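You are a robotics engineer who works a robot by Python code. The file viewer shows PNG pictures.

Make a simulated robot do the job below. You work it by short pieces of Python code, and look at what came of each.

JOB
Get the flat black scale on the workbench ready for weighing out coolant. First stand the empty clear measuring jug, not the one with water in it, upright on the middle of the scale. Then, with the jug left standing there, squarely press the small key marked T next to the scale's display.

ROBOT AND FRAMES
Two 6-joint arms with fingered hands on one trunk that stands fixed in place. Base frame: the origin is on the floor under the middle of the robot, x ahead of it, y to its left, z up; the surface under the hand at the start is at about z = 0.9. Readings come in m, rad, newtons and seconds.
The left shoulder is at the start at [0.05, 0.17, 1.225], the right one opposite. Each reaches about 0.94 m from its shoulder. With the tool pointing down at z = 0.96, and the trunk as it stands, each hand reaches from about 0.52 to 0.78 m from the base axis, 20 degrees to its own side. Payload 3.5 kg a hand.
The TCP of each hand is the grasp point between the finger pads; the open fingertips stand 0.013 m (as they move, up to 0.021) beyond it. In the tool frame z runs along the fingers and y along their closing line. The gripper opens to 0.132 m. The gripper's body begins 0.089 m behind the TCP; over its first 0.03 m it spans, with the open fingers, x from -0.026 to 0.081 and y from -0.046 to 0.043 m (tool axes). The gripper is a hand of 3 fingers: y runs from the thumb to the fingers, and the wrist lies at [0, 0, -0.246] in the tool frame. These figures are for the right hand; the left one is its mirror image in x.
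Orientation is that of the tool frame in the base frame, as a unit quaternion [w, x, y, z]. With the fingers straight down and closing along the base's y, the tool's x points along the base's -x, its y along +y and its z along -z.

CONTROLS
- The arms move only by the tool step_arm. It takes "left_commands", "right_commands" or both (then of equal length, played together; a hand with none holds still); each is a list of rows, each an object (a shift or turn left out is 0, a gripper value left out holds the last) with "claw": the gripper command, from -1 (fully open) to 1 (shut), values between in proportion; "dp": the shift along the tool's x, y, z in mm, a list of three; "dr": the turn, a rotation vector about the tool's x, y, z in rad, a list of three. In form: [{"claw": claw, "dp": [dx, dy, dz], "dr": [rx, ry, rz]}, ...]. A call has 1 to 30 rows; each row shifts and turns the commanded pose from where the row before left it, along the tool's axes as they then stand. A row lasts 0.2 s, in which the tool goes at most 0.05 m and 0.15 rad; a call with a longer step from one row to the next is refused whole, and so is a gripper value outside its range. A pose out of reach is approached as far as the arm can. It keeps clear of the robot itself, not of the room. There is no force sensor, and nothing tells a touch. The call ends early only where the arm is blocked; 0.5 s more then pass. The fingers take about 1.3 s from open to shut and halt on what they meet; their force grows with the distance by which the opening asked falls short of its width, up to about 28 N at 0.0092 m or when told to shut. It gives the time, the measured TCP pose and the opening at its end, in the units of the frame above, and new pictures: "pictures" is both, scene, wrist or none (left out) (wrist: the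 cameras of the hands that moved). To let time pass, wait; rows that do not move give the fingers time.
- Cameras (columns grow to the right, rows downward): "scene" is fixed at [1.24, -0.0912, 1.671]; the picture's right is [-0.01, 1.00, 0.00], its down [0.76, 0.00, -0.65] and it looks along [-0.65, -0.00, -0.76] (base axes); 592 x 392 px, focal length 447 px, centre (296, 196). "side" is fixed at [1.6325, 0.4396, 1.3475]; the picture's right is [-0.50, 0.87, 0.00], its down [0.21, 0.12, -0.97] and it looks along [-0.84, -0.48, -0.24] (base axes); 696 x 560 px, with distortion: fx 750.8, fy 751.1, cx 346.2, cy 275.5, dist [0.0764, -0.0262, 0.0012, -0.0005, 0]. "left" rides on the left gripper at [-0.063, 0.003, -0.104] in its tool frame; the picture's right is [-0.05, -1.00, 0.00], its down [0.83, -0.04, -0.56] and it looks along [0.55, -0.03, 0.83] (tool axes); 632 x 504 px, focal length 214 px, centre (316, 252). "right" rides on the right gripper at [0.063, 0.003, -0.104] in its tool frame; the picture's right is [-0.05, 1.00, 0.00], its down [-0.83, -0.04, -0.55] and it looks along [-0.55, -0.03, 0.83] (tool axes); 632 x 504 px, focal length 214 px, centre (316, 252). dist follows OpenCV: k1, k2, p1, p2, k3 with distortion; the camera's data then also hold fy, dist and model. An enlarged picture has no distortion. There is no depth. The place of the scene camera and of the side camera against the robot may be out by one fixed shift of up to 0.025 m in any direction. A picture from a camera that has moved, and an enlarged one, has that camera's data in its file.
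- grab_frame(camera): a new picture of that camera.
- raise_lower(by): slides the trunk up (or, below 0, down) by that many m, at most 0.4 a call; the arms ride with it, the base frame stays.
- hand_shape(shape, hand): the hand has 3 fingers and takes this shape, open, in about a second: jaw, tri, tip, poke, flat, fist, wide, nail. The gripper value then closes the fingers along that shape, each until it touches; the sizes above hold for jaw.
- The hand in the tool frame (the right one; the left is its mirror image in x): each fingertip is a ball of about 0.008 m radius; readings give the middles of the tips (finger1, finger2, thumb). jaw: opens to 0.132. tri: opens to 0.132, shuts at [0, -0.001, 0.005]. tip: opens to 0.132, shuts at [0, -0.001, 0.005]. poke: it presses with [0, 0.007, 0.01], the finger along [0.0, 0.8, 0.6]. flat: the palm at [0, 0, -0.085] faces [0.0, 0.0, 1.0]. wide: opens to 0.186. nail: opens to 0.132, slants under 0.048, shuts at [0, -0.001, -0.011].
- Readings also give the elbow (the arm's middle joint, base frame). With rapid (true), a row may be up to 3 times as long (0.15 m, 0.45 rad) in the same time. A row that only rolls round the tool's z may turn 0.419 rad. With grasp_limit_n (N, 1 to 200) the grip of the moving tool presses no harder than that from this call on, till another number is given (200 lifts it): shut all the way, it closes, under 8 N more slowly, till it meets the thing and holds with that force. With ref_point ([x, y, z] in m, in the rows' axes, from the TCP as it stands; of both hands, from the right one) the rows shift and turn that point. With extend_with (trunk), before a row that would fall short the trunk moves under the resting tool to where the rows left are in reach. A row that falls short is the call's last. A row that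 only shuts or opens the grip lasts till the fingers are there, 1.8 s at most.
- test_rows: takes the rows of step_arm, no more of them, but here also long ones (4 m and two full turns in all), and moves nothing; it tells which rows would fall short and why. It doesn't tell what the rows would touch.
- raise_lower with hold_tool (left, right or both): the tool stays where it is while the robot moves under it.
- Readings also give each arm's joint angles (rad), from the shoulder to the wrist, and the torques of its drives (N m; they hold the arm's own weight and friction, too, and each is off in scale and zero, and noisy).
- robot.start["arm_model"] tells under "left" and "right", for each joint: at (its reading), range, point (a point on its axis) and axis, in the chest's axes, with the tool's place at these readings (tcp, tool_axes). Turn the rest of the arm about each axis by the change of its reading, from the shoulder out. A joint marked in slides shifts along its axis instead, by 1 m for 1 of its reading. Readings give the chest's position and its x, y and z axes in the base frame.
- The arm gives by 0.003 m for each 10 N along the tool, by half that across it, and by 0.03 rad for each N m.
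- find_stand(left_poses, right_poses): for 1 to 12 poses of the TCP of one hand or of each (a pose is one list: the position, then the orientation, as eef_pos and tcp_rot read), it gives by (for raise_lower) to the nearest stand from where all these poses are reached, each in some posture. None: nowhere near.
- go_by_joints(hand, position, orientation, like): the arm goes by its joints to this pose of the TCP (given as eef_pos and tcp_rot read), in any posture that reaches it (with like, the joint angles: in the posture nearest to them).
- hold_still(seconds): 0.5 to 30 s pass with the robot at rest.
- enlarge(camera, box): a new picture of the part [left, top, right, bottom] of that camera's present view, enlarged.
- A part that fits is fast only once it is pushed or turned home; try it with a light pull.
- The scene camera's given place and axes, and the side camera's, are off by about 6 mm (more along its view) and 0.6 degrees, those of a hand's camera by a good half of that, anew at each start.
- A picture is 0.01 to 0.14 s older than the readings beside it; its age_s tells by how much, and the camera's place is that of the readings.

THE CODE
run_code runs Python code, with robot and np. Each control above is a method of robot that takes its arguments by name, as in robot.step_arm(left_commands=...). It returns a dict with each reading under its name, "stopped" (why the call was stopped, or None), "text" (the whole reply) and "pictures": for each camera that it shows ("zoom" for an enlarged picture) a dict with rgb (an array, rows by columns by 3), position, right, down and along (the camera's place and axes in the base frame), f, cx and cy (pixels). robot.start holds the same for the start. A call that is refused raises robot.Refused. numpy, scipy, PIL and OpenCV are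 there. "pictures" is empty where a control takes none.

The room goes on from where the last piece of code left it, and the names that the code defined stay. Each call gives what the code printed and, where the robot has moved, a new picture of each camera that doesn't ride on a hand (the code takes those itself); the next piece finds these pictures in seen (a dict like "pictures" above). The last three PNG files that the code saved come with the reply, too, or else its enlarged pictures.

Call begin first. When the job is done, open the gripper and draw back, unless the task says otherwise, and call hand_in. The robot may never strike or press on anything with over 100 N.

Request:
begin()

```text
The code runs in /workdir/runs/start0.
clock: 0.0
left_eef_pos: [0.586, 0.1872, 1.2283]
left_tcp_rot: [0.0, 0.0, 1.0, -0.001]
left_gripper_width: 0.1317
left_shape: jaw
left_fingertips: [[-0.011, 0.0741, 0.0056], [0.0127, 0.074, 0.0055], [0.0001, -0.0749, 0.0043]]
left_joint angles: [0.031, 2.007, 0.0, 0.169, 0.0, -2.007, 1.539]
left_joint torques: [-0.27, 10.14, 0.06, 12.35, 0.07, -0.02, 0.1]
left_elbow: [0.4935, 0.1839, 1.4334]
right_eef_pos: [0.5231, -0.3176, 1.1874]
right_tcp_rot: [0.0, 0.0, 1.0, 0.0]
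right_gripper_width: 0.1318
right_shape: jaw
right_fingertips: [[0.0122, 0.0731, 0.0048], [-0.013, 0.0743, 0.005], [-0.0004, -0.0751, 0.004]]
right_joint angles: [0.304, 1.97, 0.0, 0.117, 0.0, -1.97, -1.874]
right_joint torques: [0.01, 8.18, -0.77, 9.57, 0.01, 0.0, 0.0]
right_elbow: [0.4353, -0.2898, 1.3955]
trunk travel left (down, up): [-0.71, 0.0]
chest position: [0.0022, -0.0003, 1.2249]
chest axes: [[1.0, 0.0004, -0.0009], [-0.0004, 1.0, 0.0002], [0.0009, -0.0002, 1.0]]
at 0 s; pictures: scene, side
```

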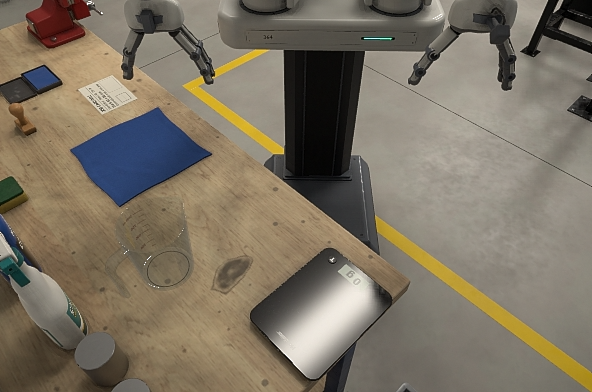

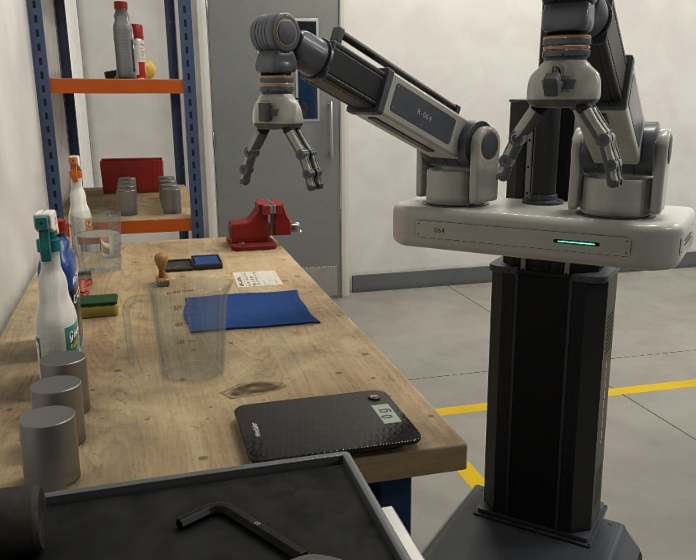

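```python
from PIL import Image
print(robot.start.keys())
print(robot.start['arm_model'])
for k,v in robot.start['pictures'].items():
    print(k,{a:b for a,b in v.items() if a!='rgb'})
def save(p,name,scale=1):
    im=Image.fromarray(np.asarray(p['rgb']).astype(np.uint8))
    if scale!=1: im=im.resize((int(im.width*scale),int(im.height*scale)),Image.LANCZOS)
    im.save(name)
z1=robot.enlarge(camera='scene',box=[240,235,420,390])['pictures']['zoom']; save(z1,'a.png')
z2=robot.enlarge(camera='scene',box=[80,170,230,310])['pictures']['zoom']; save(z2,'b.png')
z3=robot.enlarge(camera='side',box=[100,250,280,400])['pictures']['zoom']; save(z3,'c.png')
for z in (z1,z2,z3): print({a:b for a,b in z.items() if a!='rgb'}, z['rgb'].shape)
```

```text
dict_keys(['stopped', 'text', 'clock', 'left_eef_pos', 'left_tcp_rot', 'left_gripper_width', 'left_shape', 'left_fingertips', 'left_joint angles', 'left_joint torques', 'left_elbow', 'right_eef_pos', 'right_tcp_rot', 'right_gripper_width', 'right_shape', 'right_fingertips', 'right_joint angles', 'right_joint torques', 'right_elbow', 'trunk travel left (down, up)', 'chest position', 'chest axes', 'pictures', 'arm_model'])
{'left': {'at': [0.03124, 2.00713, 0.0, 0.16982, -0.00035, -2.00643, 1.53973], 'range': [[-1.8675, 1.8675], [0.66323, 2.40855], [0.0, 0.0], [0.0, 0.27925], [-2.86234, 2.86234], [-2.00713, 2.00713], [-3.00197, 3.00197]], 'point': [[0.049, 0.1702, -0.1292], [0.0489, 0.1702, 0.0008], [0.3205, 0.1787, 0.1278], [0.4924, 0.1841, 0.2082], [0.4924, 0.1841, 0.2082], [0.5829, 0.1869, 0.2506], [0.583, 0.1869, 0.1856]], 'axis': [[-0.0009, 0.0002, 1.0], [0.0312, -0.9995, 0.0002], [0.0, 0.0, 0.0], [0.9054, 0.0284, 0.4235], [-0.9054, -0.0284, -0.4235], [0.0313, -0.9995, -0.0001], [-0.0017, -0.0001, 1.0]], 'slides': [False, False,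 False, True, False, False, False], 'tcp': [0.5834, 0.187, 0.0042], 'tool_axes': [[-1.0, -0.0003, -0.0017], [-0.0003, 1.0, 0.0001], [0.0017, 0.0001, -1.0]]}, 'right': {'at': [0.30386, 1.96978, 0.0, 0.11694, 0.0, -1.96978, -1.87501], 'range': [[-1.8675, 1.8675], [0.66323, 2.40855], [0.0, 0.0], [0.0, 0.27925], [-2.86234, 2.86234], [-2.00713, 2.00713], [-3.00197, 3.00197]], 'point': [[0.049, -0.1698, -0.1292], [0.0489, -0.1698, 0.0008], [0.3125, -0.2525, 0.1176], [0.4328, -0.2902, 0.1709], [0.4328, -0.2902, 0.1709], [0.5207, -0.3178, 0.2099], [0.5208, -0.3178, 0.1449]], 'axis': [[0.0009, -0.0002, -1.0], [-0.2992, -0.9542, -0.0001], [0.0, 0.0, 0.0], [0.8789, -0.2756, 0.3894], [0.8789, -0.2756, 0.3894], [-0.2992, -0.9542, -0.0001], [0.001, -0.0002, -1.0]], 'slides': [False, False, False, True, False, False, False], 'tcp': [0.5209, -0.3178, -0.0365], 'tool_axes': [[-1.0, -0.0004, -0.001], [-0.0004, 1.0, -0.0002], [0.001, -0.0002, -1.0]]}}
scene {'position': array([ 1.24  , -0.0912,  1.671 ]), 'right': array([-0.0061,  1.    ,  0.    ]), 'down': array([ 0.7601,  0.0047, -0.6498]), 'along': array([-0.6497, -0.004 , -0.7601]), 'f': 446.7, 'cx': 296.0, 'cy': 196.0, 'age_s': 0.112}
right {'position': array([ 0.4592, -0.3129,  1.2903]), 'right': array([ 0.0504,  0.9987, -0.0012]), 'down': array([ 0.8319, -0.0413,  0.5535]), 'along': array([ 0.5526, -0.0289, -0.8329]), 'f': 214.2, 'cx': 316.0, 'cy': 252.0, 'age_s': 0.051}
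left {'position': array([0.6475, 0.1908, 1.3303]), 'right': array([ 5.360e-02, -9.985e-01,  5.000e-04]), 'down': array([-0.831 , -0.0443,  0.5545]), 'along': array([-0.5537, -0.0302, -0.8321]), 'f': 214.2, 'cx': 316.0, 'cy': 252.0, 'age_s': 0.023}
side {'position': array([1.6325, 0.4396, 1.3475]), 'right': array([-0.4992,  0.8665,  0.    ]), 'down': array([ 0.2094,  0.1206, -0.9704]), 'along': array([-0.8408, -0.4844, -0.2417]), 'f': 750.8, 'cx': 346.2, 'cy': 275.5, 'fy': 751.1, 'dist': array([ 0.0764, -0.0262,  0.0012, -0.0005,  0.    ]), 'model': 'radial', 'age_s': 0.096}
{'position': array([ 1.24  , -0.0912,  1.671 ]), 'right': array([-0.0061,  1.    ,  0.    ]), 'down': array([ 0.7601,  0.0047, -0.6498]), 'along': array([-0.6497, -0.004 , -0.7601]), 'f': 1129.7, 'cx': 210.0, 'cy': -98.6, 'age_s': 0.112} (392, 592, 3)
{'position': array([ 1.24  , -0.0912,  1.671 ]), 'right': array([-0.0061,  1.    ,  0.    ]), 'down': array([ 0.7601,  0.0047, -0.6498]), 'along': array([-0.6497, -0.004 , -0.7601]), 'f': 1250.7, 'cx': 690.8, 'cy': 72.8, 'age_s': 0.112} (392, 592, 3)
{'position': array([1.6325, 0.4396, 1.3475]), 'right': array([-0.4992,  0.8665,  0.    ]), 'down': array([ 0.2094,  0.1206, -0.9704]), 'along': array([-0.8408, -0.4844, -0.2417]), 'f': 2821.4, 'cx': 930.6, 'cy': 95.8, 'age_s': 0.096} (562, 696, 3)
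at 0 s; pictures: a.png, b.png, c.png
```

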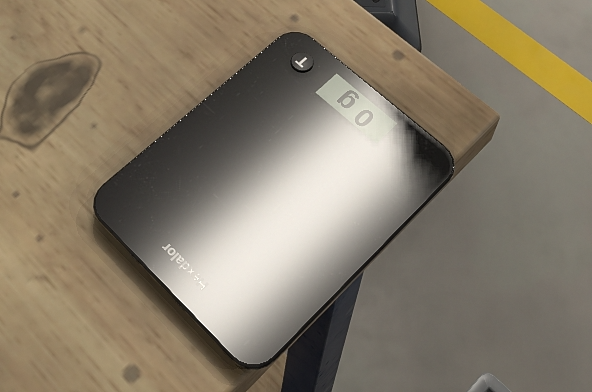

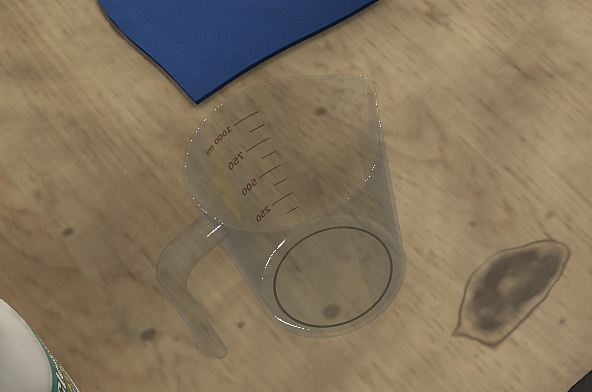

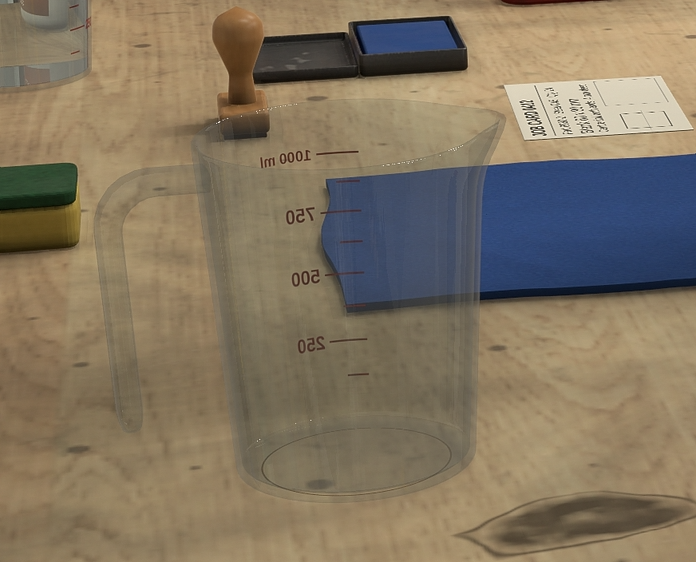

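```python
z4=robot.enlarge(camera='side',box=[220,370,440,490])['pictures']['zoom']; save(z4,'a.png')
save(robot.start['pictures']['right'],'b.png',1.5)
save(robot.start['pictures']['left'],'c.png',1.5)
print({a:b for a,b in z4.items() if a!='rgb'}, z4['rgb'].shape)
```

```text
{'position': array([1.6325, 0.4396, 1.3475]), 'right': array([-0.4992,  0.8665,  0.    ]), 'down': array([ 0.2094,  0.1206, -0.9704]), 'along': array([-0.8408, -0.4844, -0.2417]), 'f': 2383.0, 'cx': 398.9, 'cy': -206.3, 'age_s': 0.096} (562, 696, 3)
at 0 s; pictures: a.png, b.png, c.png
```

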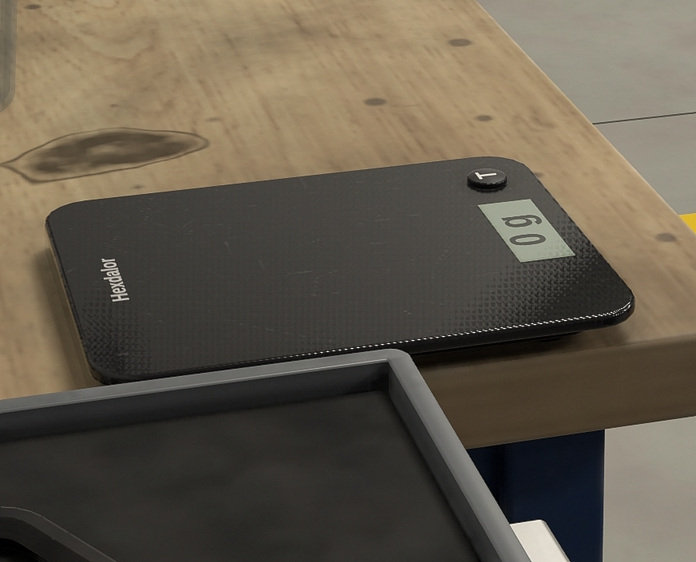

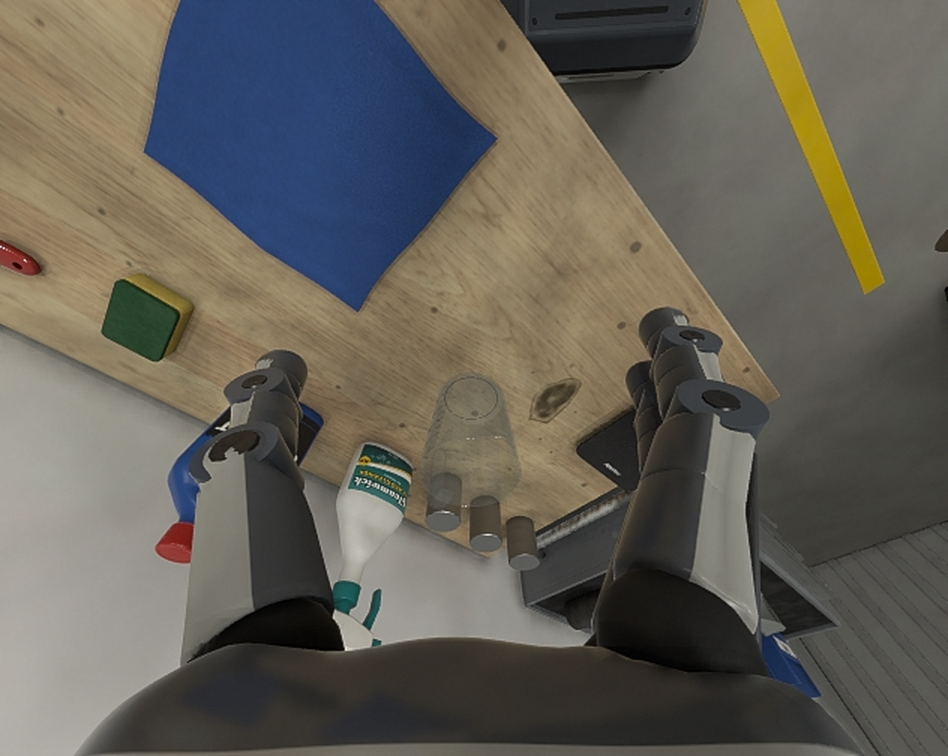

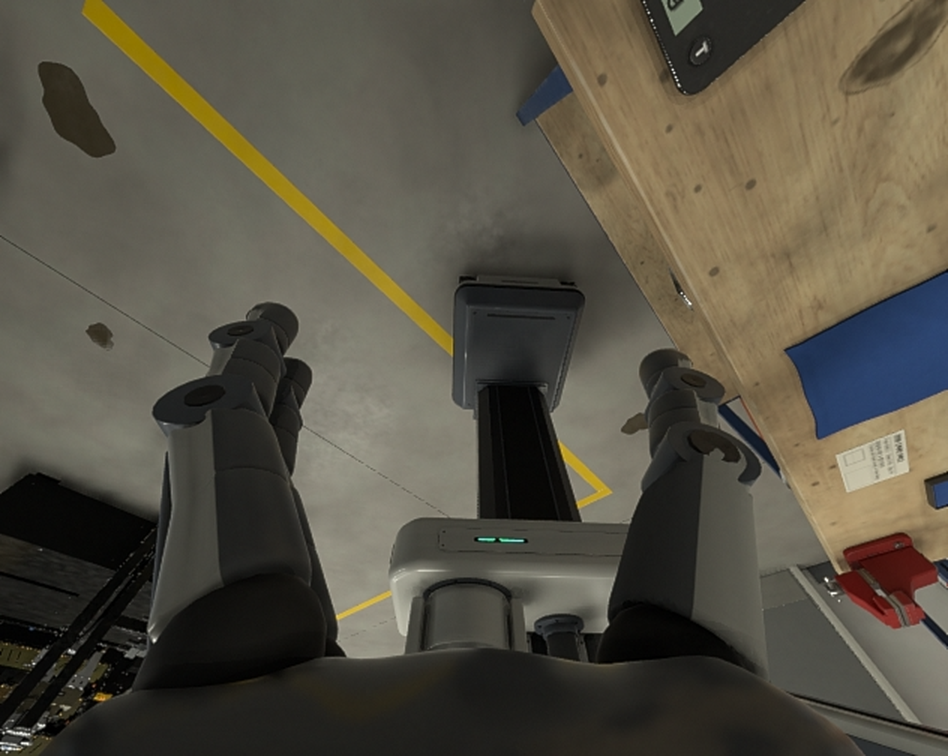

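```python
from scipy.spatial.transform import Rotation as Rot
import cv2
np.set_printoptions(precision=4,suppress=True)
def ray(p,u,v):
    x=(u-p['cx'])/p['f']; y=(v-p['cy'])/p.get('fy',p['f'])
    if 'dist' in p and p['dist'] is not None:
        K=np.array([[p['f'],0,p['cx']],[0,p['fy'],p['cy']],[0,0,1]])
        x,y=cv2.undistortPoints(np.array([[[u,v]]],float),K,np.array(p['dist']))[0,0]
    d=np.array(p['along'])+x*np.array(p['right'])+y*np.array(p['down'])
    return np.array(p['position']),d/np.linalg.norm(d)
def tri(*obs):
    A=np.zeros((3,3));b=np.zeros(3);rs=[ray(*o) for o in obs]
    for o,d in rs:
        M=np.eye(3)-np.outer(d,d);A+=M;b+=M@o
    X=np.linalg.solve(A,b)
    return X,np.array([np.linalg.norm(np.cross(X-o,d)) for o,d in rs])
def onz(p,u,v,z):
    o,d=ray(p,u,v);return o+d*(z-o[2])/d[2]
def proj(p,X):
    r=np.array(X)-p['position'];zz=r@p['along']
    x=(r@p['right'])/zz;y=(r@p['down'])/zz
    if 'dist' in p and p['dist'] is not None:
        k1,k2,p1,p2,k3=p['dist'];r2=x*x+y*y;s=1+k1*r2+k2*r2*r2
        x,y=x*s+2*p1*x*y+p2*(r2+2*x*x),y*s+p1*(r2+2*y*y)+2*p2*x*y
    return np.array([p['cx']+p['f']*x,p['cy']+p.get('fy',p['f'])*y])
S=robot.start['pictures']
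print('T',tri((z1,302,62),(z4,487,177)),tri((z1,302,62),(z4,487,177),(S['left'],701/1.5,49/1.5)))
print('ring',tri((z2,333,277),(z3,356.5,461)),tri((z2,333,277),(z3,356.5,461),(S['right'],471/1.5,398/1.5)))
print('spout',tri((z2,370,76),(z3,504,114)))
print('handle end',tri((z2,221,355),(z3,130,430)))
print('handle root',tri((z2,215,228),(z3,205,180)))
print('display c',tri((z1,334,74),(z4,531,199)),tri((z1,315,93),(z4,478,205)))
print('cloth corner',tri((S['scene'],119,207),(S['side'],192,333)),tri((S['scene'],119,207),(S['side'],192,333),(S['right'],358/1.5,310/1.5)))
print('cloth corner2',tri((S['scene'],212,154),(S['side'],320,323)),tri((S['left'],786/1.5,349/1.5),(S['right'],497/1.5,139/1.5)))
print('knot',tri((z1,47,102),(z4,110,153)),tri((S['left'],897/1.5,45/1.5),(S['right'],554/1.5,400/1.5)))
```

```text
T (array([ 0.763 , -0.0202,  0.9259]), array([0.0037, 0.0037])) (array([ 0.7515, -0.0201,  0.9153]), array([0.0068, 0.0078, 0.0069]))
ring (array([ 0.7709, -0.3461,  0.9008]), array([0.0039, 0.0039])) (array([ 0.7657, -0.3431,  0.8956]), array([0.0088, 0.0054, 0.0117]))
spout (array([ 0.7101, -0.3038,  1.0476]), array([0.0011, 0.0011]))
handle end (array([ 0.8486, -0.398 ,  0.931 ]), array([0.0037, 0.0037]))
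handle root (array([ 0.8162, -0.38  ,  1.0326]), array([0.0045, 0.0045]))
display c (array([0.7714, 0.005 , 0.9236]), array([0.0047, 0.0047])) (array([ 0.7893, -0.0111,  0.9244]), array([0.0042, 0.0042]))
cloth corner (array([ 0.612 , -0.4867,  0.8998]), array([0.0038, 0.0038])) (array([ 0.6119, -0.481 ,  0.8982]), array([0.0087, 0.0036, 0.0106]))
cloth corner2 (array([ 0.4494, -0.3018,  0.9044]), array([0.0009, 0.0009])) (array([ 0.4405, -0.2904,  0.9041]), array([0.0008, 0.0008]))
knot (array([ 0.7838, -0.2161,  0.9034]), array([0.0068, 0.0068])) (array([ 0.7635, -0.2065,  0.9006]), array([0.0005, 0.0005]))
at 0 s; pictures: none, as the robot has not moved
```

```python
state={'r':robot.start}
def q2R(q): return Rot.from_quat([q[1],q[2],q[3],q[0]])
def R2q(R):
    q=R.as_quat(); return [float(q[3]),float(q[0]),float(q[1]),float(q[2])]
def pose(h='right'):
    r=state['r']; return np.array(r[h+'_eef_pos']),q2R(r[h+'_tcp_rot'])
def rows_to(p0,R0,p1,R1,step=0.03,rstep=0.1,claw=None,ease=False):
    d=np.array(p1)-p0; rv=(R0.inv()*R1).as_rotvec()
    n=int(max(1,np.ceil(np.linalg.norm(d)/step),np.ceil(np.linalg.norm(rv)/rstep)))
    if ease:
        n=int(np.ceil(n*1.5))+1; s=np.linspace(0,1,n+1); s=3*s**2-2*s**3
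    else: s=np.linspace(0,1,n+1)
    rows=[]
    for i in range(n):
        Ri=R0*Rot.from_rotvec(rv*s[i]); ds=s[i+1]-s[i]
        row={'dp':[float(x) for x in Ri.inv().apply(d*ds)*1000],'dr':[float(x) for x in rv*ds]}
        if claw is not None: row['claw']=claw
        rows.append(row)
    return rows
def show(r,h='right'):
    R=q2R(r[h+'_tcp_rot']).as_matrix()
    print('t',r['clock'],'stopped',r['stopped'],'pos',r[h+'_eef_pos'],'z',R[:,2],'x',R[:,0],'w',r[h+'_gripper_width'])
    print('   j',r[h+'_joint angles'],'tq',r[h+'_joint torques'],'chest',r['chest position'])
def move(p1,R1=None,h='right',step=0.03,rstep=0.1,claw=None,pictures=None,ease=False,**kw):
    p0,R0=pose(h)
    if R1 is None: R1=R0
    rows=rows_to(p0,R0,p1,R1,step,rstep,claw,ease)
    for i in range(0,len(rows),30):
        a={h+'_commands':rows[i:i+30]}; a.update(kw)
        if pictures and i+30>=len(rows): a['pictures']=pictures
        r=robot.step_arm(**a); state['r']=r
        if r['stopped']: print(r['text']); break
    show(r,h); return r
Rdown=q2R([0,0,1,0])
r=move([0.66,-0.33,1.19],Rdown,pictures='wrist'); P1=r['pictures']['right']; save(P1,'a.png',2)
r=move([0.66,-0.19,1.17],Rdown,pictures='wrist'); P2=r['pictures']['right']; save(P2,'b.png',2)
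r=move([0.68,-0.04,1.10],Rdown,pictures='wrist'); P3=r['pictures']['right']; save(P3,'c.png',2)
```

```text
t 2.2 stopped None pos [0.6594, -0.3314, 1.1907] z [-0.002  0.    -1.   ] x [-1.     0.     0.002] w 0.1318
   j [0.258, 1.897, 0.0, 0.244, 0.0, -1.899, -1.829] tq [-0.21, 10.38, -0.97, 7.86, -0.01, -0.02, 0.0] chest [0.0024, -0.0003, 1.2248]
t 3.7 stopped None pos [0.6593, -0.1886, 1.167] z [-0.002 -0.004 -1.   ] x [-1.    -0.002  0.002] w 0.1318
   j [0.031, 1.874, 0.0, 0.216, -0.003, -1.874, -1.602] tq [0.18, 9.67, -1.1, 7.48, 0.05, 0.07, -0.01] chest [0.0024, 0.0001, 1.2249]
t 5.4 stopped None pos [0.6797, -0.0399, 1.1022] z [ 0.002  0.006 -1.   ] x [-1.    -0.002 -0.002] w 0.1318
   j [-0.201, 1.763, 0.0, 0.234, 0.003, -1.758, -1.37] tq [0.23, 11.14, -0.99, 5.05, 0.07, 0.15, -0.04] chest [0.0024, 0.0, 1.2249]
at 5 s; pictures: scene, side, a.png, b.png, c.png
```

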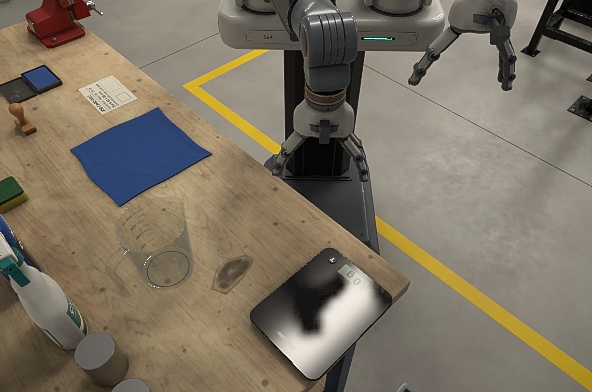

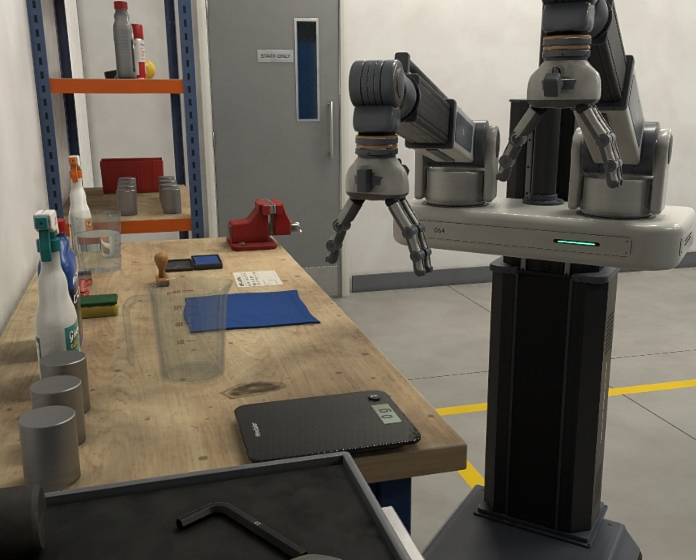

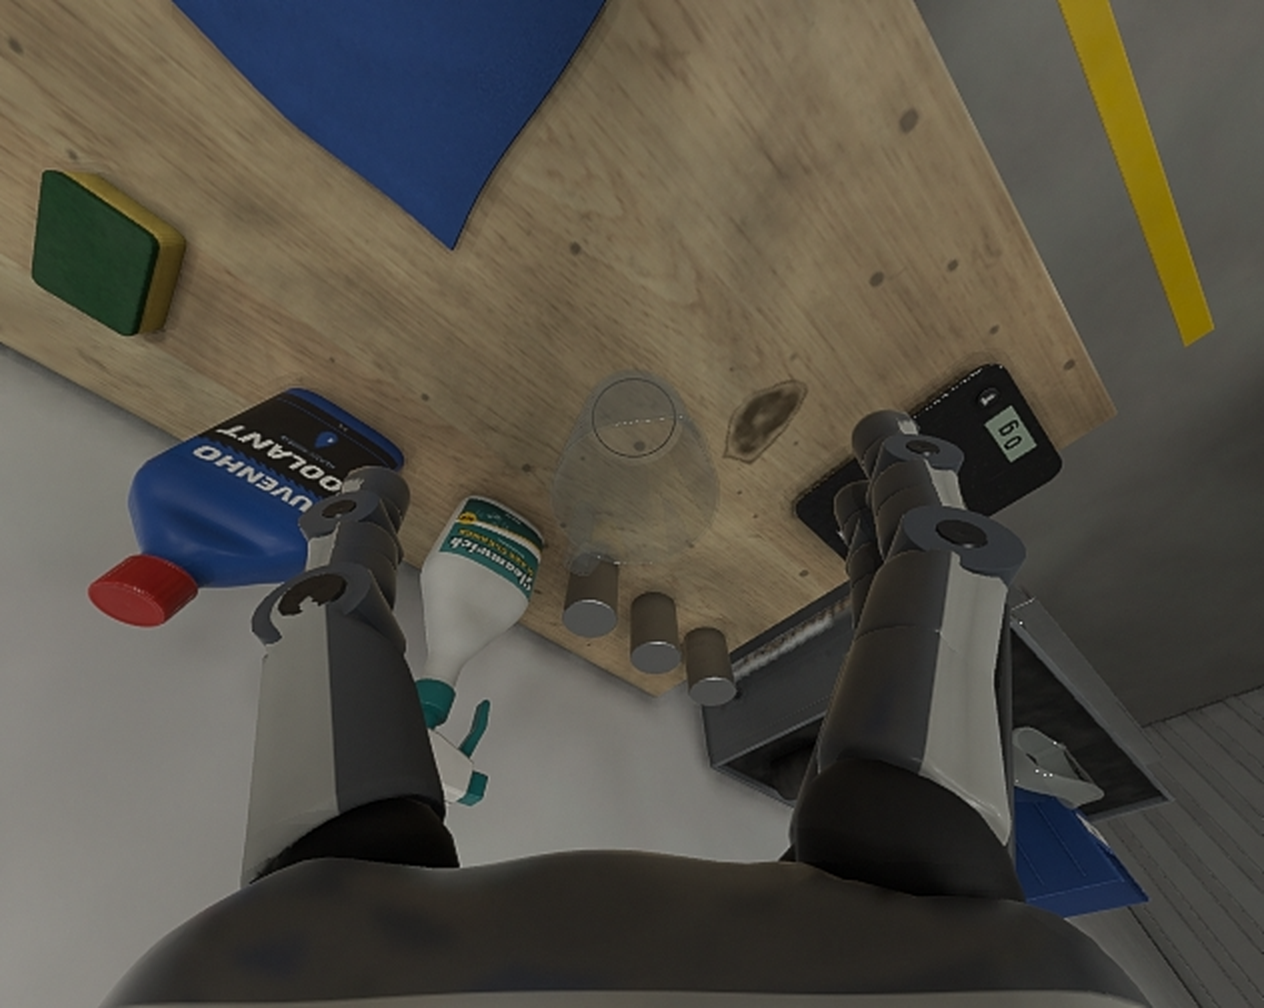

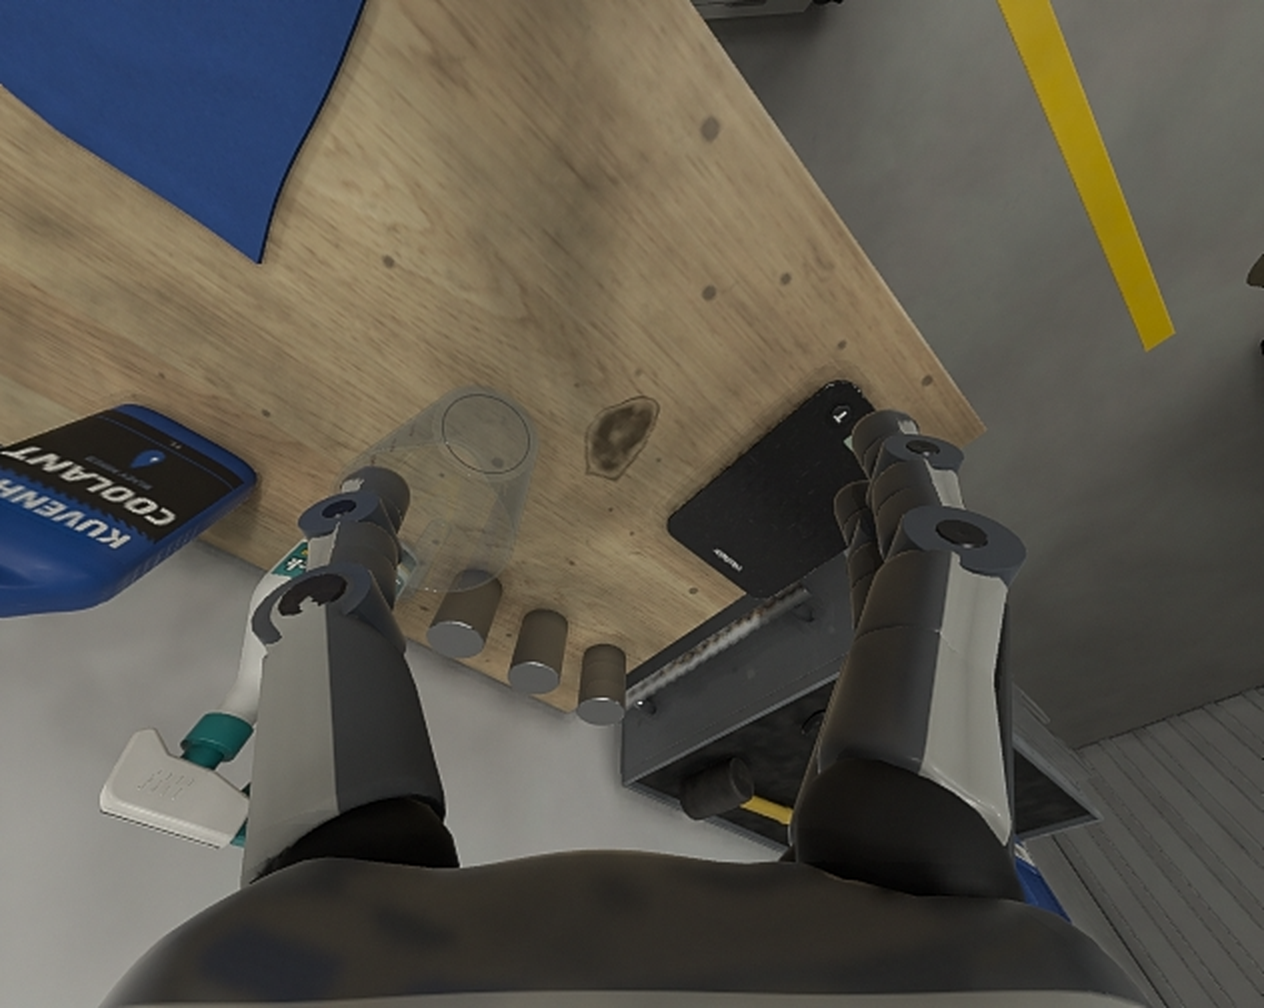

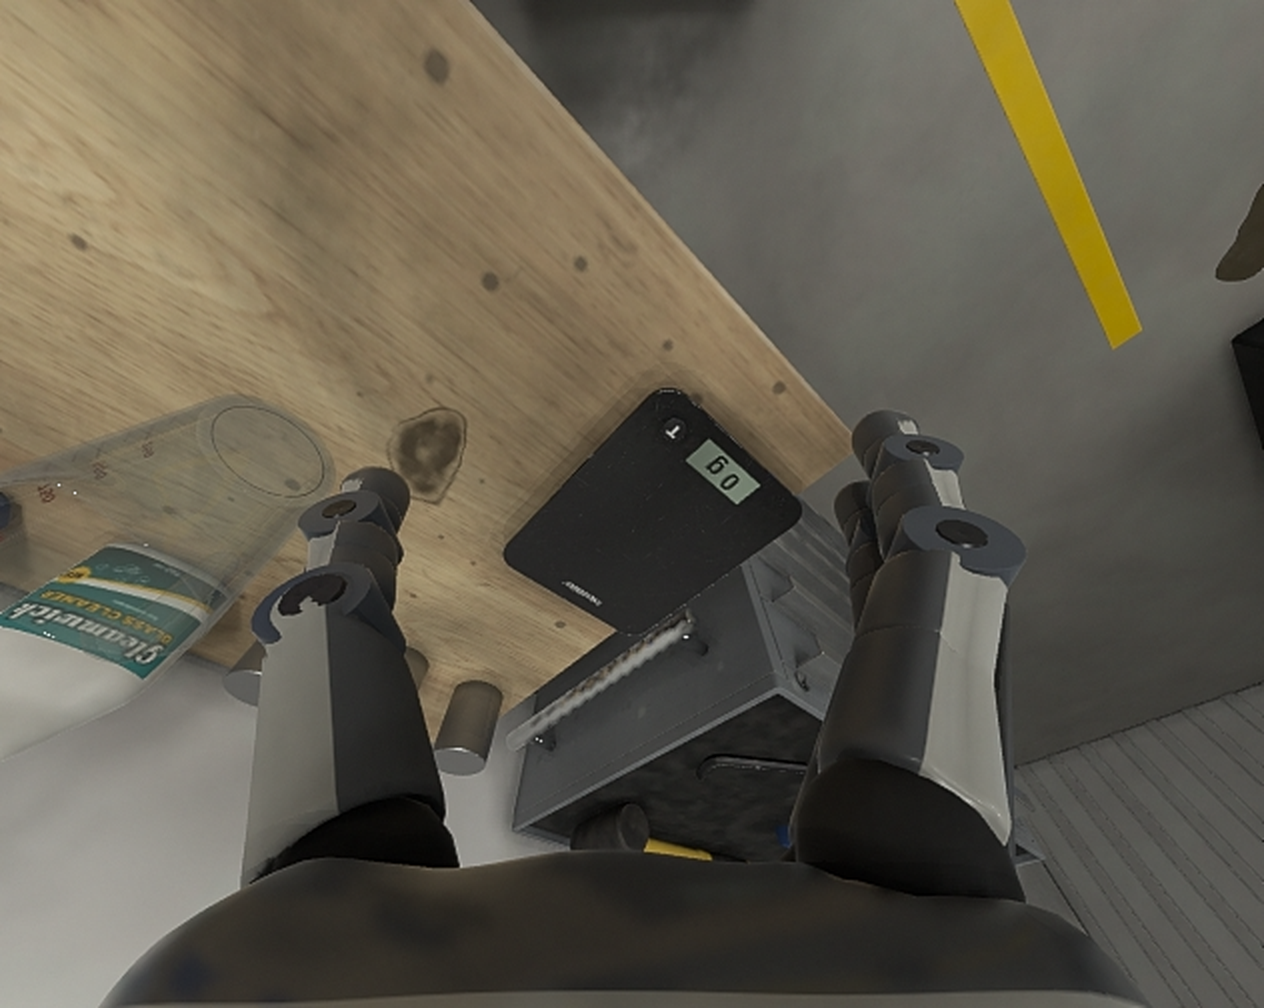

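```python
h=lambda P,u,v:(P,u/2,v/2)
print('ring',tri(h(P1,634,417),h(P2,486,433),h(P3,268,450),(S['right'],471/1.5,398/1.5)))
print('T',tri(h(P1,988,399),h(P2,841,414),h(P3,675,431)),tri(h(P1,988,399),h(P2,841,414),h(P3,675,431),(S['left'],701/1.5,49/1.5)))
print('dot1',tri(h(P1,908,121),h(P2,710,128),h(P3,436,66)))
print('dot2',tri(h(P1,877,279),h(P2,709,293),h(P3,490,281)))
print('dot3',tri(h(P1,1070,365),h(P2,927,380),h(P3,780,387)))
print('dot4',tri(h(P1,575,248),h(P2,388,261),h(P3,79,241)))
print('dot5',tri(h(P1,804,573),h(P2,693,591),h(P3,560,624)))
Rt=Rot.from_rotvec([0,-0.25,0])*Rdown
print(Rt.as_matrix())
r=move([0.77,-0.04,1.02],Rt,pictures='wrist'); P4=r['pictures']['right']; save(P4,'a.png',2)
Z4=robot.enlarge(camera='right',box=[220,110,440,290])['pictures']['zoom']; save(Z4,'b.png',2)
```

```text
ring (array([ 0.7572, -0.3325,  0.8956]), array([0.0004, 0.0005, 0.001 , 0.0007]))
T (array([ 0.7474, -0.0097,  0.9167]), array([0.0006, 0.0006, 0.0001])) (array([ 0.7461, -0.0111,  0.9194]), array([0.0011, 0.0006, 0.0011, 0.0007]))
dot1 (array([ 0.5481, -0.1307,  0.8979]), array([0.0004, 0.0003, 0.0003]))
dot2 (array([ 0.6467, -0.1265,  0.8978]), array([0.0001, 0.0006, 0.0006]))
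dot3 (array([0.7266, 0.0688, 0.8968]), array([0.0005, 0.0004, 0.0009]))
dot4 (array([ 0.6121, -0.3723,  0.8963]), array([0.0003, 0.0007, 0.0005]))
dot5 (array([ 0.9754, -0.1299,  0.8954]), array([0.0006, 0.0015, 0.0009]))
[[-0.9689  0.      0.2474]
 [ 0.      1.      0.    ]
 [-0.2474  0.     -0.9689]]
t 6.8 stopped None pos [0.7708, -0.04, 1.0199] z [ 0.2462 -0.002  -0.9692] x [-0.9692 -0.0002 -0.2462] w 0.1318
   j [-0.195, 1.623, 0.0, 0.253, -0.051, -1.379, -1.372] tq [0.19, 11.81, -0.94, 2.46, -0.06, 0.39, 0.0] chest [0.0025, 0.0001, 1.2249]
at 7 s; pictures: scene, side, a.png, b.png
```

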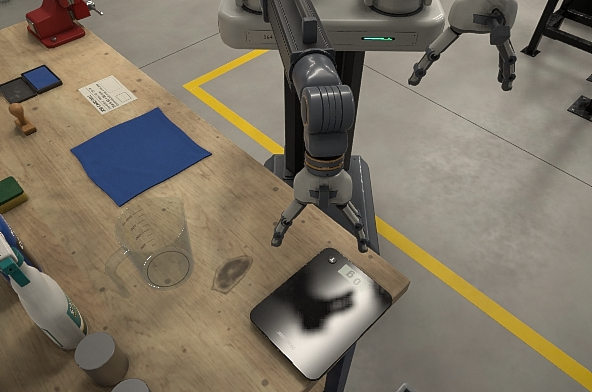

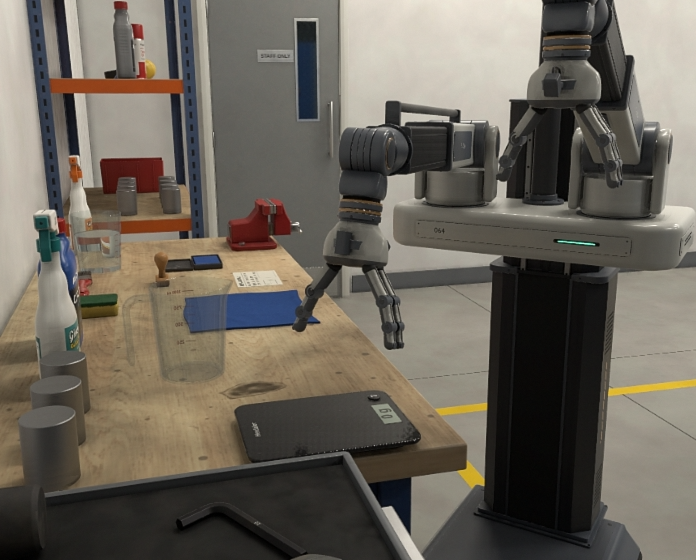

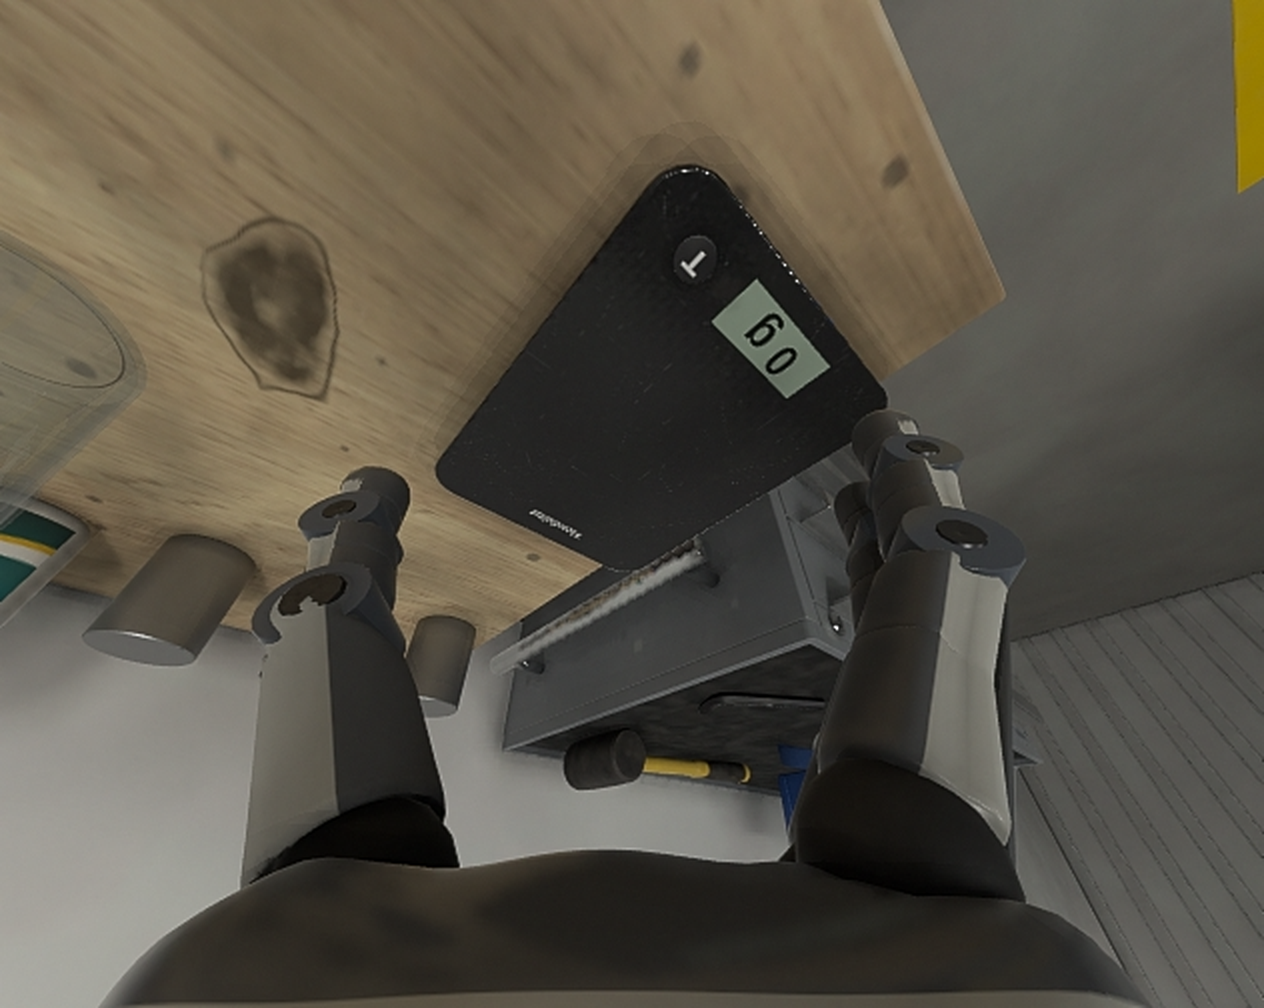

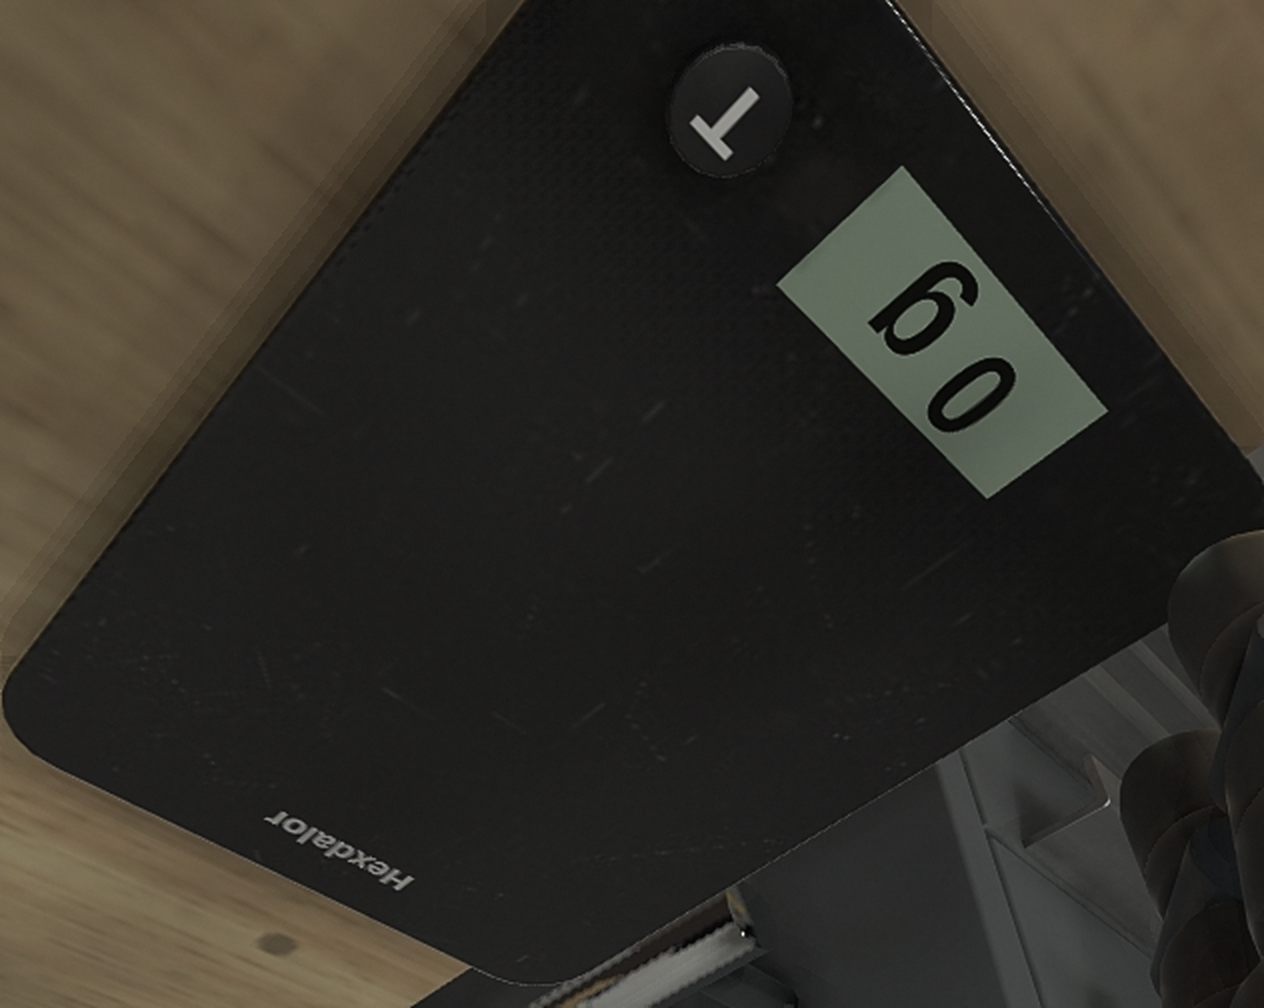

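```python
from scipy.optimize import least_squares
# observations: name -> list of (camname, pic, u, v)
def H(P,u,v): return ('right',P,u/2,v/2)
def R15(u,v): return ('right',S['right'],u/1.5,v/1.5)
def L15(u,v): return ('left',S['left'],u/1.5,v/1.5)
obs={
'ring':[H(P1,634,417),H(P2,486,433),H(P3,268,450),R15(471,398),('scene',z2,333,277),('side',z3,356.5,461)],
'T':[H(P1,988,399),H(P2,841,414),H(P3,675,431),H(Z4,729,113),L15(701,49),('scene',z1,302,62),('side',z4,487,177)],
'dot1':[H(P1,908,121),H(P2,710,128),H(P3,436,66),R15(636,247),L15(714,272)],
'dot2':[H(P1,877,279),H(P2,709,293),H(P3,490,281),R15(622,325),L15(751,185),('side',z4,375,102)],
'dot2b':[H(P1,952,265),H(P2,786,278),H(P3,580,263),L15(699,189),('side',z4,460,43)],
'dot3':[H(P1,1070,365),H(P2,927,380),H(P3,780,387),H(P4,895,172),L15(602,79),('scene',z1,398,56),('side',z4,667,238)],
'dot4':[H(P1,575,248),H(P2,388,261),H(P3,79,241),R15(434,310),L15(932,228),('scene',z2,321,112)],
'dot5':[H(P1,804,573),H(P2,693,591),H(P3,560,624),H(Z4,275,943),('scene',z1,132,373)],
'dot6':[H(P1,994,329),H(P2,842,344),H(P3,668,345),H(P4,689,60),L15(669,128),('side',z4,484,118)],
'dotj':[H(P1,640,446),H(P2,497,462),H(P3,292,484),H(P4,81,369),('scene',z2,332,312),('side',z3,320,485)],
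'd1':[H(P3,710,438),H(Z4,903,166),('scene',z1,334,74),('side',z4,531,199)],
'd2':[H(P3,686,460),H(Z4,777,285),('scene',z1,315,93),('side',z4,478,205)],
'd3':[H(P3,738,506),H(Z4,988,498),('side',z4,520,262)],
'd4':[H(P3,760,485),H(Z4,1108,411),('side',z4,576,255)],
}
cams=['right','left','scene','side']
def corr(p,c):
    q=dict(p); B=np.stack([p['right'],p['down'],p['along']],1)
    q['position']=np.array(p['position'])+B@c[:3]
    B2=B@Rot.from_rotvec(c[3:]).as_matrix()
    q['right'],q['down'],q['along']=B2.T
    return q
def ba(obs):
    names=list(obs); X0=np.array([tri(*[o[1:] for o in obs[n]])[0] for n in names])
    def res(x):
        C={c:x[6*i:6*i+6] for i,c in enumerate(cams)}; X=x[24:].reshape(-1,3); out=[]
        for n,Xn in zip(names,X):
            for c,p,u,v in obs[n]:
                e=(proj(corr(p,C[c]),Xn)-[u-0*0.5,v])/p['f']
                out+=list(e/(0.003 if c in('right','left') else 0.001))
        for c in cams:
            s=[0.003]*3+[0.006]*3 if c in('right','left') else [0.015]*3+[0.01]*3
            out+=list(C[c]/s)
        return np.array(out)
    sol=least_squares(res,np.r_[np.zeros(24),X0.ravel()],loss='soft_l1')
    x=sol.x
    return {c:x[6*i:6*i+6] for i,c in enumerate(cams)},dict(zip(names,x[24:].reshape(-1,3))),sol
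C,X,sol=ba(obs)
print(C);[print(k,v) for k,v in X.items()];print(np.abs(sol.fun).max(),np.sqrt((sol.fun**2).mean()))
def topview(p,z,x0,x1,y0,y1,res=0.0005):
    xs=np.arange(x0,x1,res);ys=np.arange(y0,y1,res)
    XX,YY=np.meshgrid(xs,ys,indexing='ij');Pn=np.stack([XX,YY,np.full_like(XX,z)],-1)-p['position']
    zz=Pn@p['along'];u=p['cx']+p['f']*(Pn@p['right'])/zz;v=p['cy']+p['f']*(Pn@p['down'])/zz
    return cv2.remap(np.asarray(p['rgb']).astype(np.uint8),(u-0.5).astype(np.float32),(v-0.5).astype(np.float32),cv2.INTER_CUBIC)
zs=np.mean([X[k][2] for k in('d1','d2','d3','d4')]);print(zs)
t1=topview(corr(P4,C['right']),zs,0.68,1.0,-0.2,0.14);t2=topview(corr(z1,C['scene']),zs,0.68,1.0,-0.2,0.14)
Image.fromarray(np.hstack([t1,t2])).save('a.png')
```

```text
{'right': array([-0.0005, -0.    , -0.0064,  0.0003, -0.0015, -0.0025]), 'left': array([-0.    ,  0.0006, -0.0002, -0.0026, -0.0009,  0.0025]), 'scene': array([ 0.0118, -0.0122,  0.0175,  0.0024, -0.0001, -0.0042]), 'side': array([ 0.0032, -0.0045, -0.0023, -0.0046,  0.0121,  0.0124])}
ring [ 0.7543 -0.3345  0.9001]
T [ 0.7434 -0.0112  0.9215]
dot1 [ 0.544  -0.1321  0.9021]
dot2 [ 0.6427 -0.1276  0.9014]
dot2b [ 0.6354 -0.0695  0.9043]
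dot3 [0.7228 0.068  0.9002]
dot4 [ 0.6086 -0.3731  0.9028]
dot5 [ 0.9712 -0.1311  0.9009]
dot6 [ 0.6877 -0.0148  0.9031]
dotj [ 0.7845 -0.3291  0.9027]
d1 [0.7524 0.015  0.9193]
d2 [ 0.7696 -0.0021  0.9195]
d3 [0.8127 0.0406 0.9198]
d4 [0.7953 0.0575 0.9195]
27.78678440227455 3.2200076816237306
0.9195234156918881
at 7 s; pictures: a.png
```

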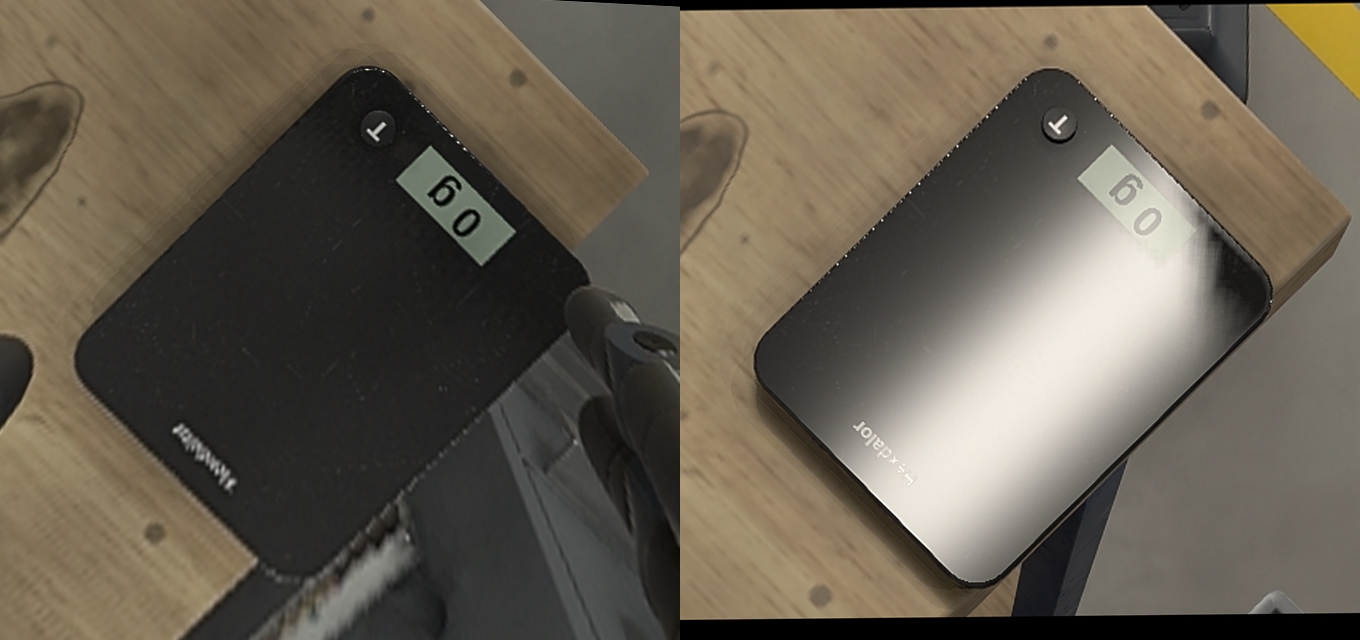

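```python
def report():
    for n in obs:
        for c,p,u,v in obs[n]:
            e=proj(corr(p,C[c]),X[n])-[u,v]
            if np.linalg.norm(e)/p['f']>(0.006 if c in('right','left') else 0.002): print(n,c,u,v,e)
report()
obs['dot2']=obs['dot2'][:-1]; obs['dot2b']=obs['dot2b'][:-1]; obs['dot6']=obs['dot6'][:-1]
C,X,sol=ba(obs); print('--'); report()
print(C);[print(k,v) for k,v in X.items()]
c2=corr(z2,C['scene']);c3=corr(z3,C['side'])
print('spout',tri((c2,370,76),(c3,504,114)))
print('handle end',tri((c2,221,355),(c3,130,430)))
cj=X['ring']
def atjug(p,u,v):
    o,d=ray(p,u,v); t=((cj[:2]-o[:2])@d[:2])/(d[:2]@d[:2]); Q=o+t*d; return Q,np.linalg.norm(Q[:2]-cj[:2])
for uv in [(192,143),(484,170),(240,470),(476,455),(218,300),(480,300)]: print(uv,atjug(c3,*uv))
```

```text
dot2b side 460 43 [20.3623 66.2159]
dot6 side 484 118 [48.8493 50.4579]
--
{'right': array([-0.0006,  0.    , -0.006 ,  0.0001, -0.0015, -0.0025]), 'left': array([-0.    ,  0.0004,  0.0001, -0.0017, -0.0008,  0.0029]), 'scene': array([ 0.0108, -0.0123,  0.0179,  0.0023,  0.0004, -0.0063]), 'side': array([0.0084, 0.0015, 0.0028, 0.0007, 0.006 , 0.0071])}
ring [ 0.7546 -0.3345  0.8999]
T [ 0.7435 -0.0114  0.922 ]
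dot1 [ 0.5443 -0.1321  0.9018]
dot2 [ 0.6429 -0.1278  0.9018]
dot2b [ 0.6359 -0.0693  0.9023]
dot3 [0.7229 0.0674 0.9012]
dot4 [ 0.6089 -0.3732  0.9025]
dot5 [ 0.9711 -0.1311  0.901 ]
dot6 [ 0.6882 -0.0145  0.9011]
dotj [ 0.7848 -0.3292  0.9025]
d1 [0.7524 0.0147 0.9202]
d2 [ 0.7695 -0.0023  0.9203]
d3 [0.8124 0.0402 0.9205]
d4 [0.795  0.057  0.9203]
spout (array([ 0.695 , -0.2924,  1.0472]), array([0.0013, 0.0013]))
handle end (array([ 0.8341, -0.3852,  0.9321]), array([0.0003, 0.0003]))
(192, 143) (array([ 0.7965, -0.3768,  1.047 ]), np.float64(0.05943464093895706))
(484, 170) (array([ 0.7173, -0.2883,  1.0278]), np.float64(0.05946137618085972))
(240, 470) (array([ 0.789 , -0.3698,  0.9017]), np.float64(0.04921626809375382))
(476, 455) (array([ 0.7226, -0.2955,  0.8998]), np.float64(0.05051533307417696))
(218, 300) (array([ 0.792 , -0.3727,  0.9782]), np.float64(0.05341163486512176))
(480, 300) (array([ 0.7197, -0.2917,  0.9702]), np.float64(0.055286699783842305))
at 7 s; pictures: none, as the robot has not moved
```

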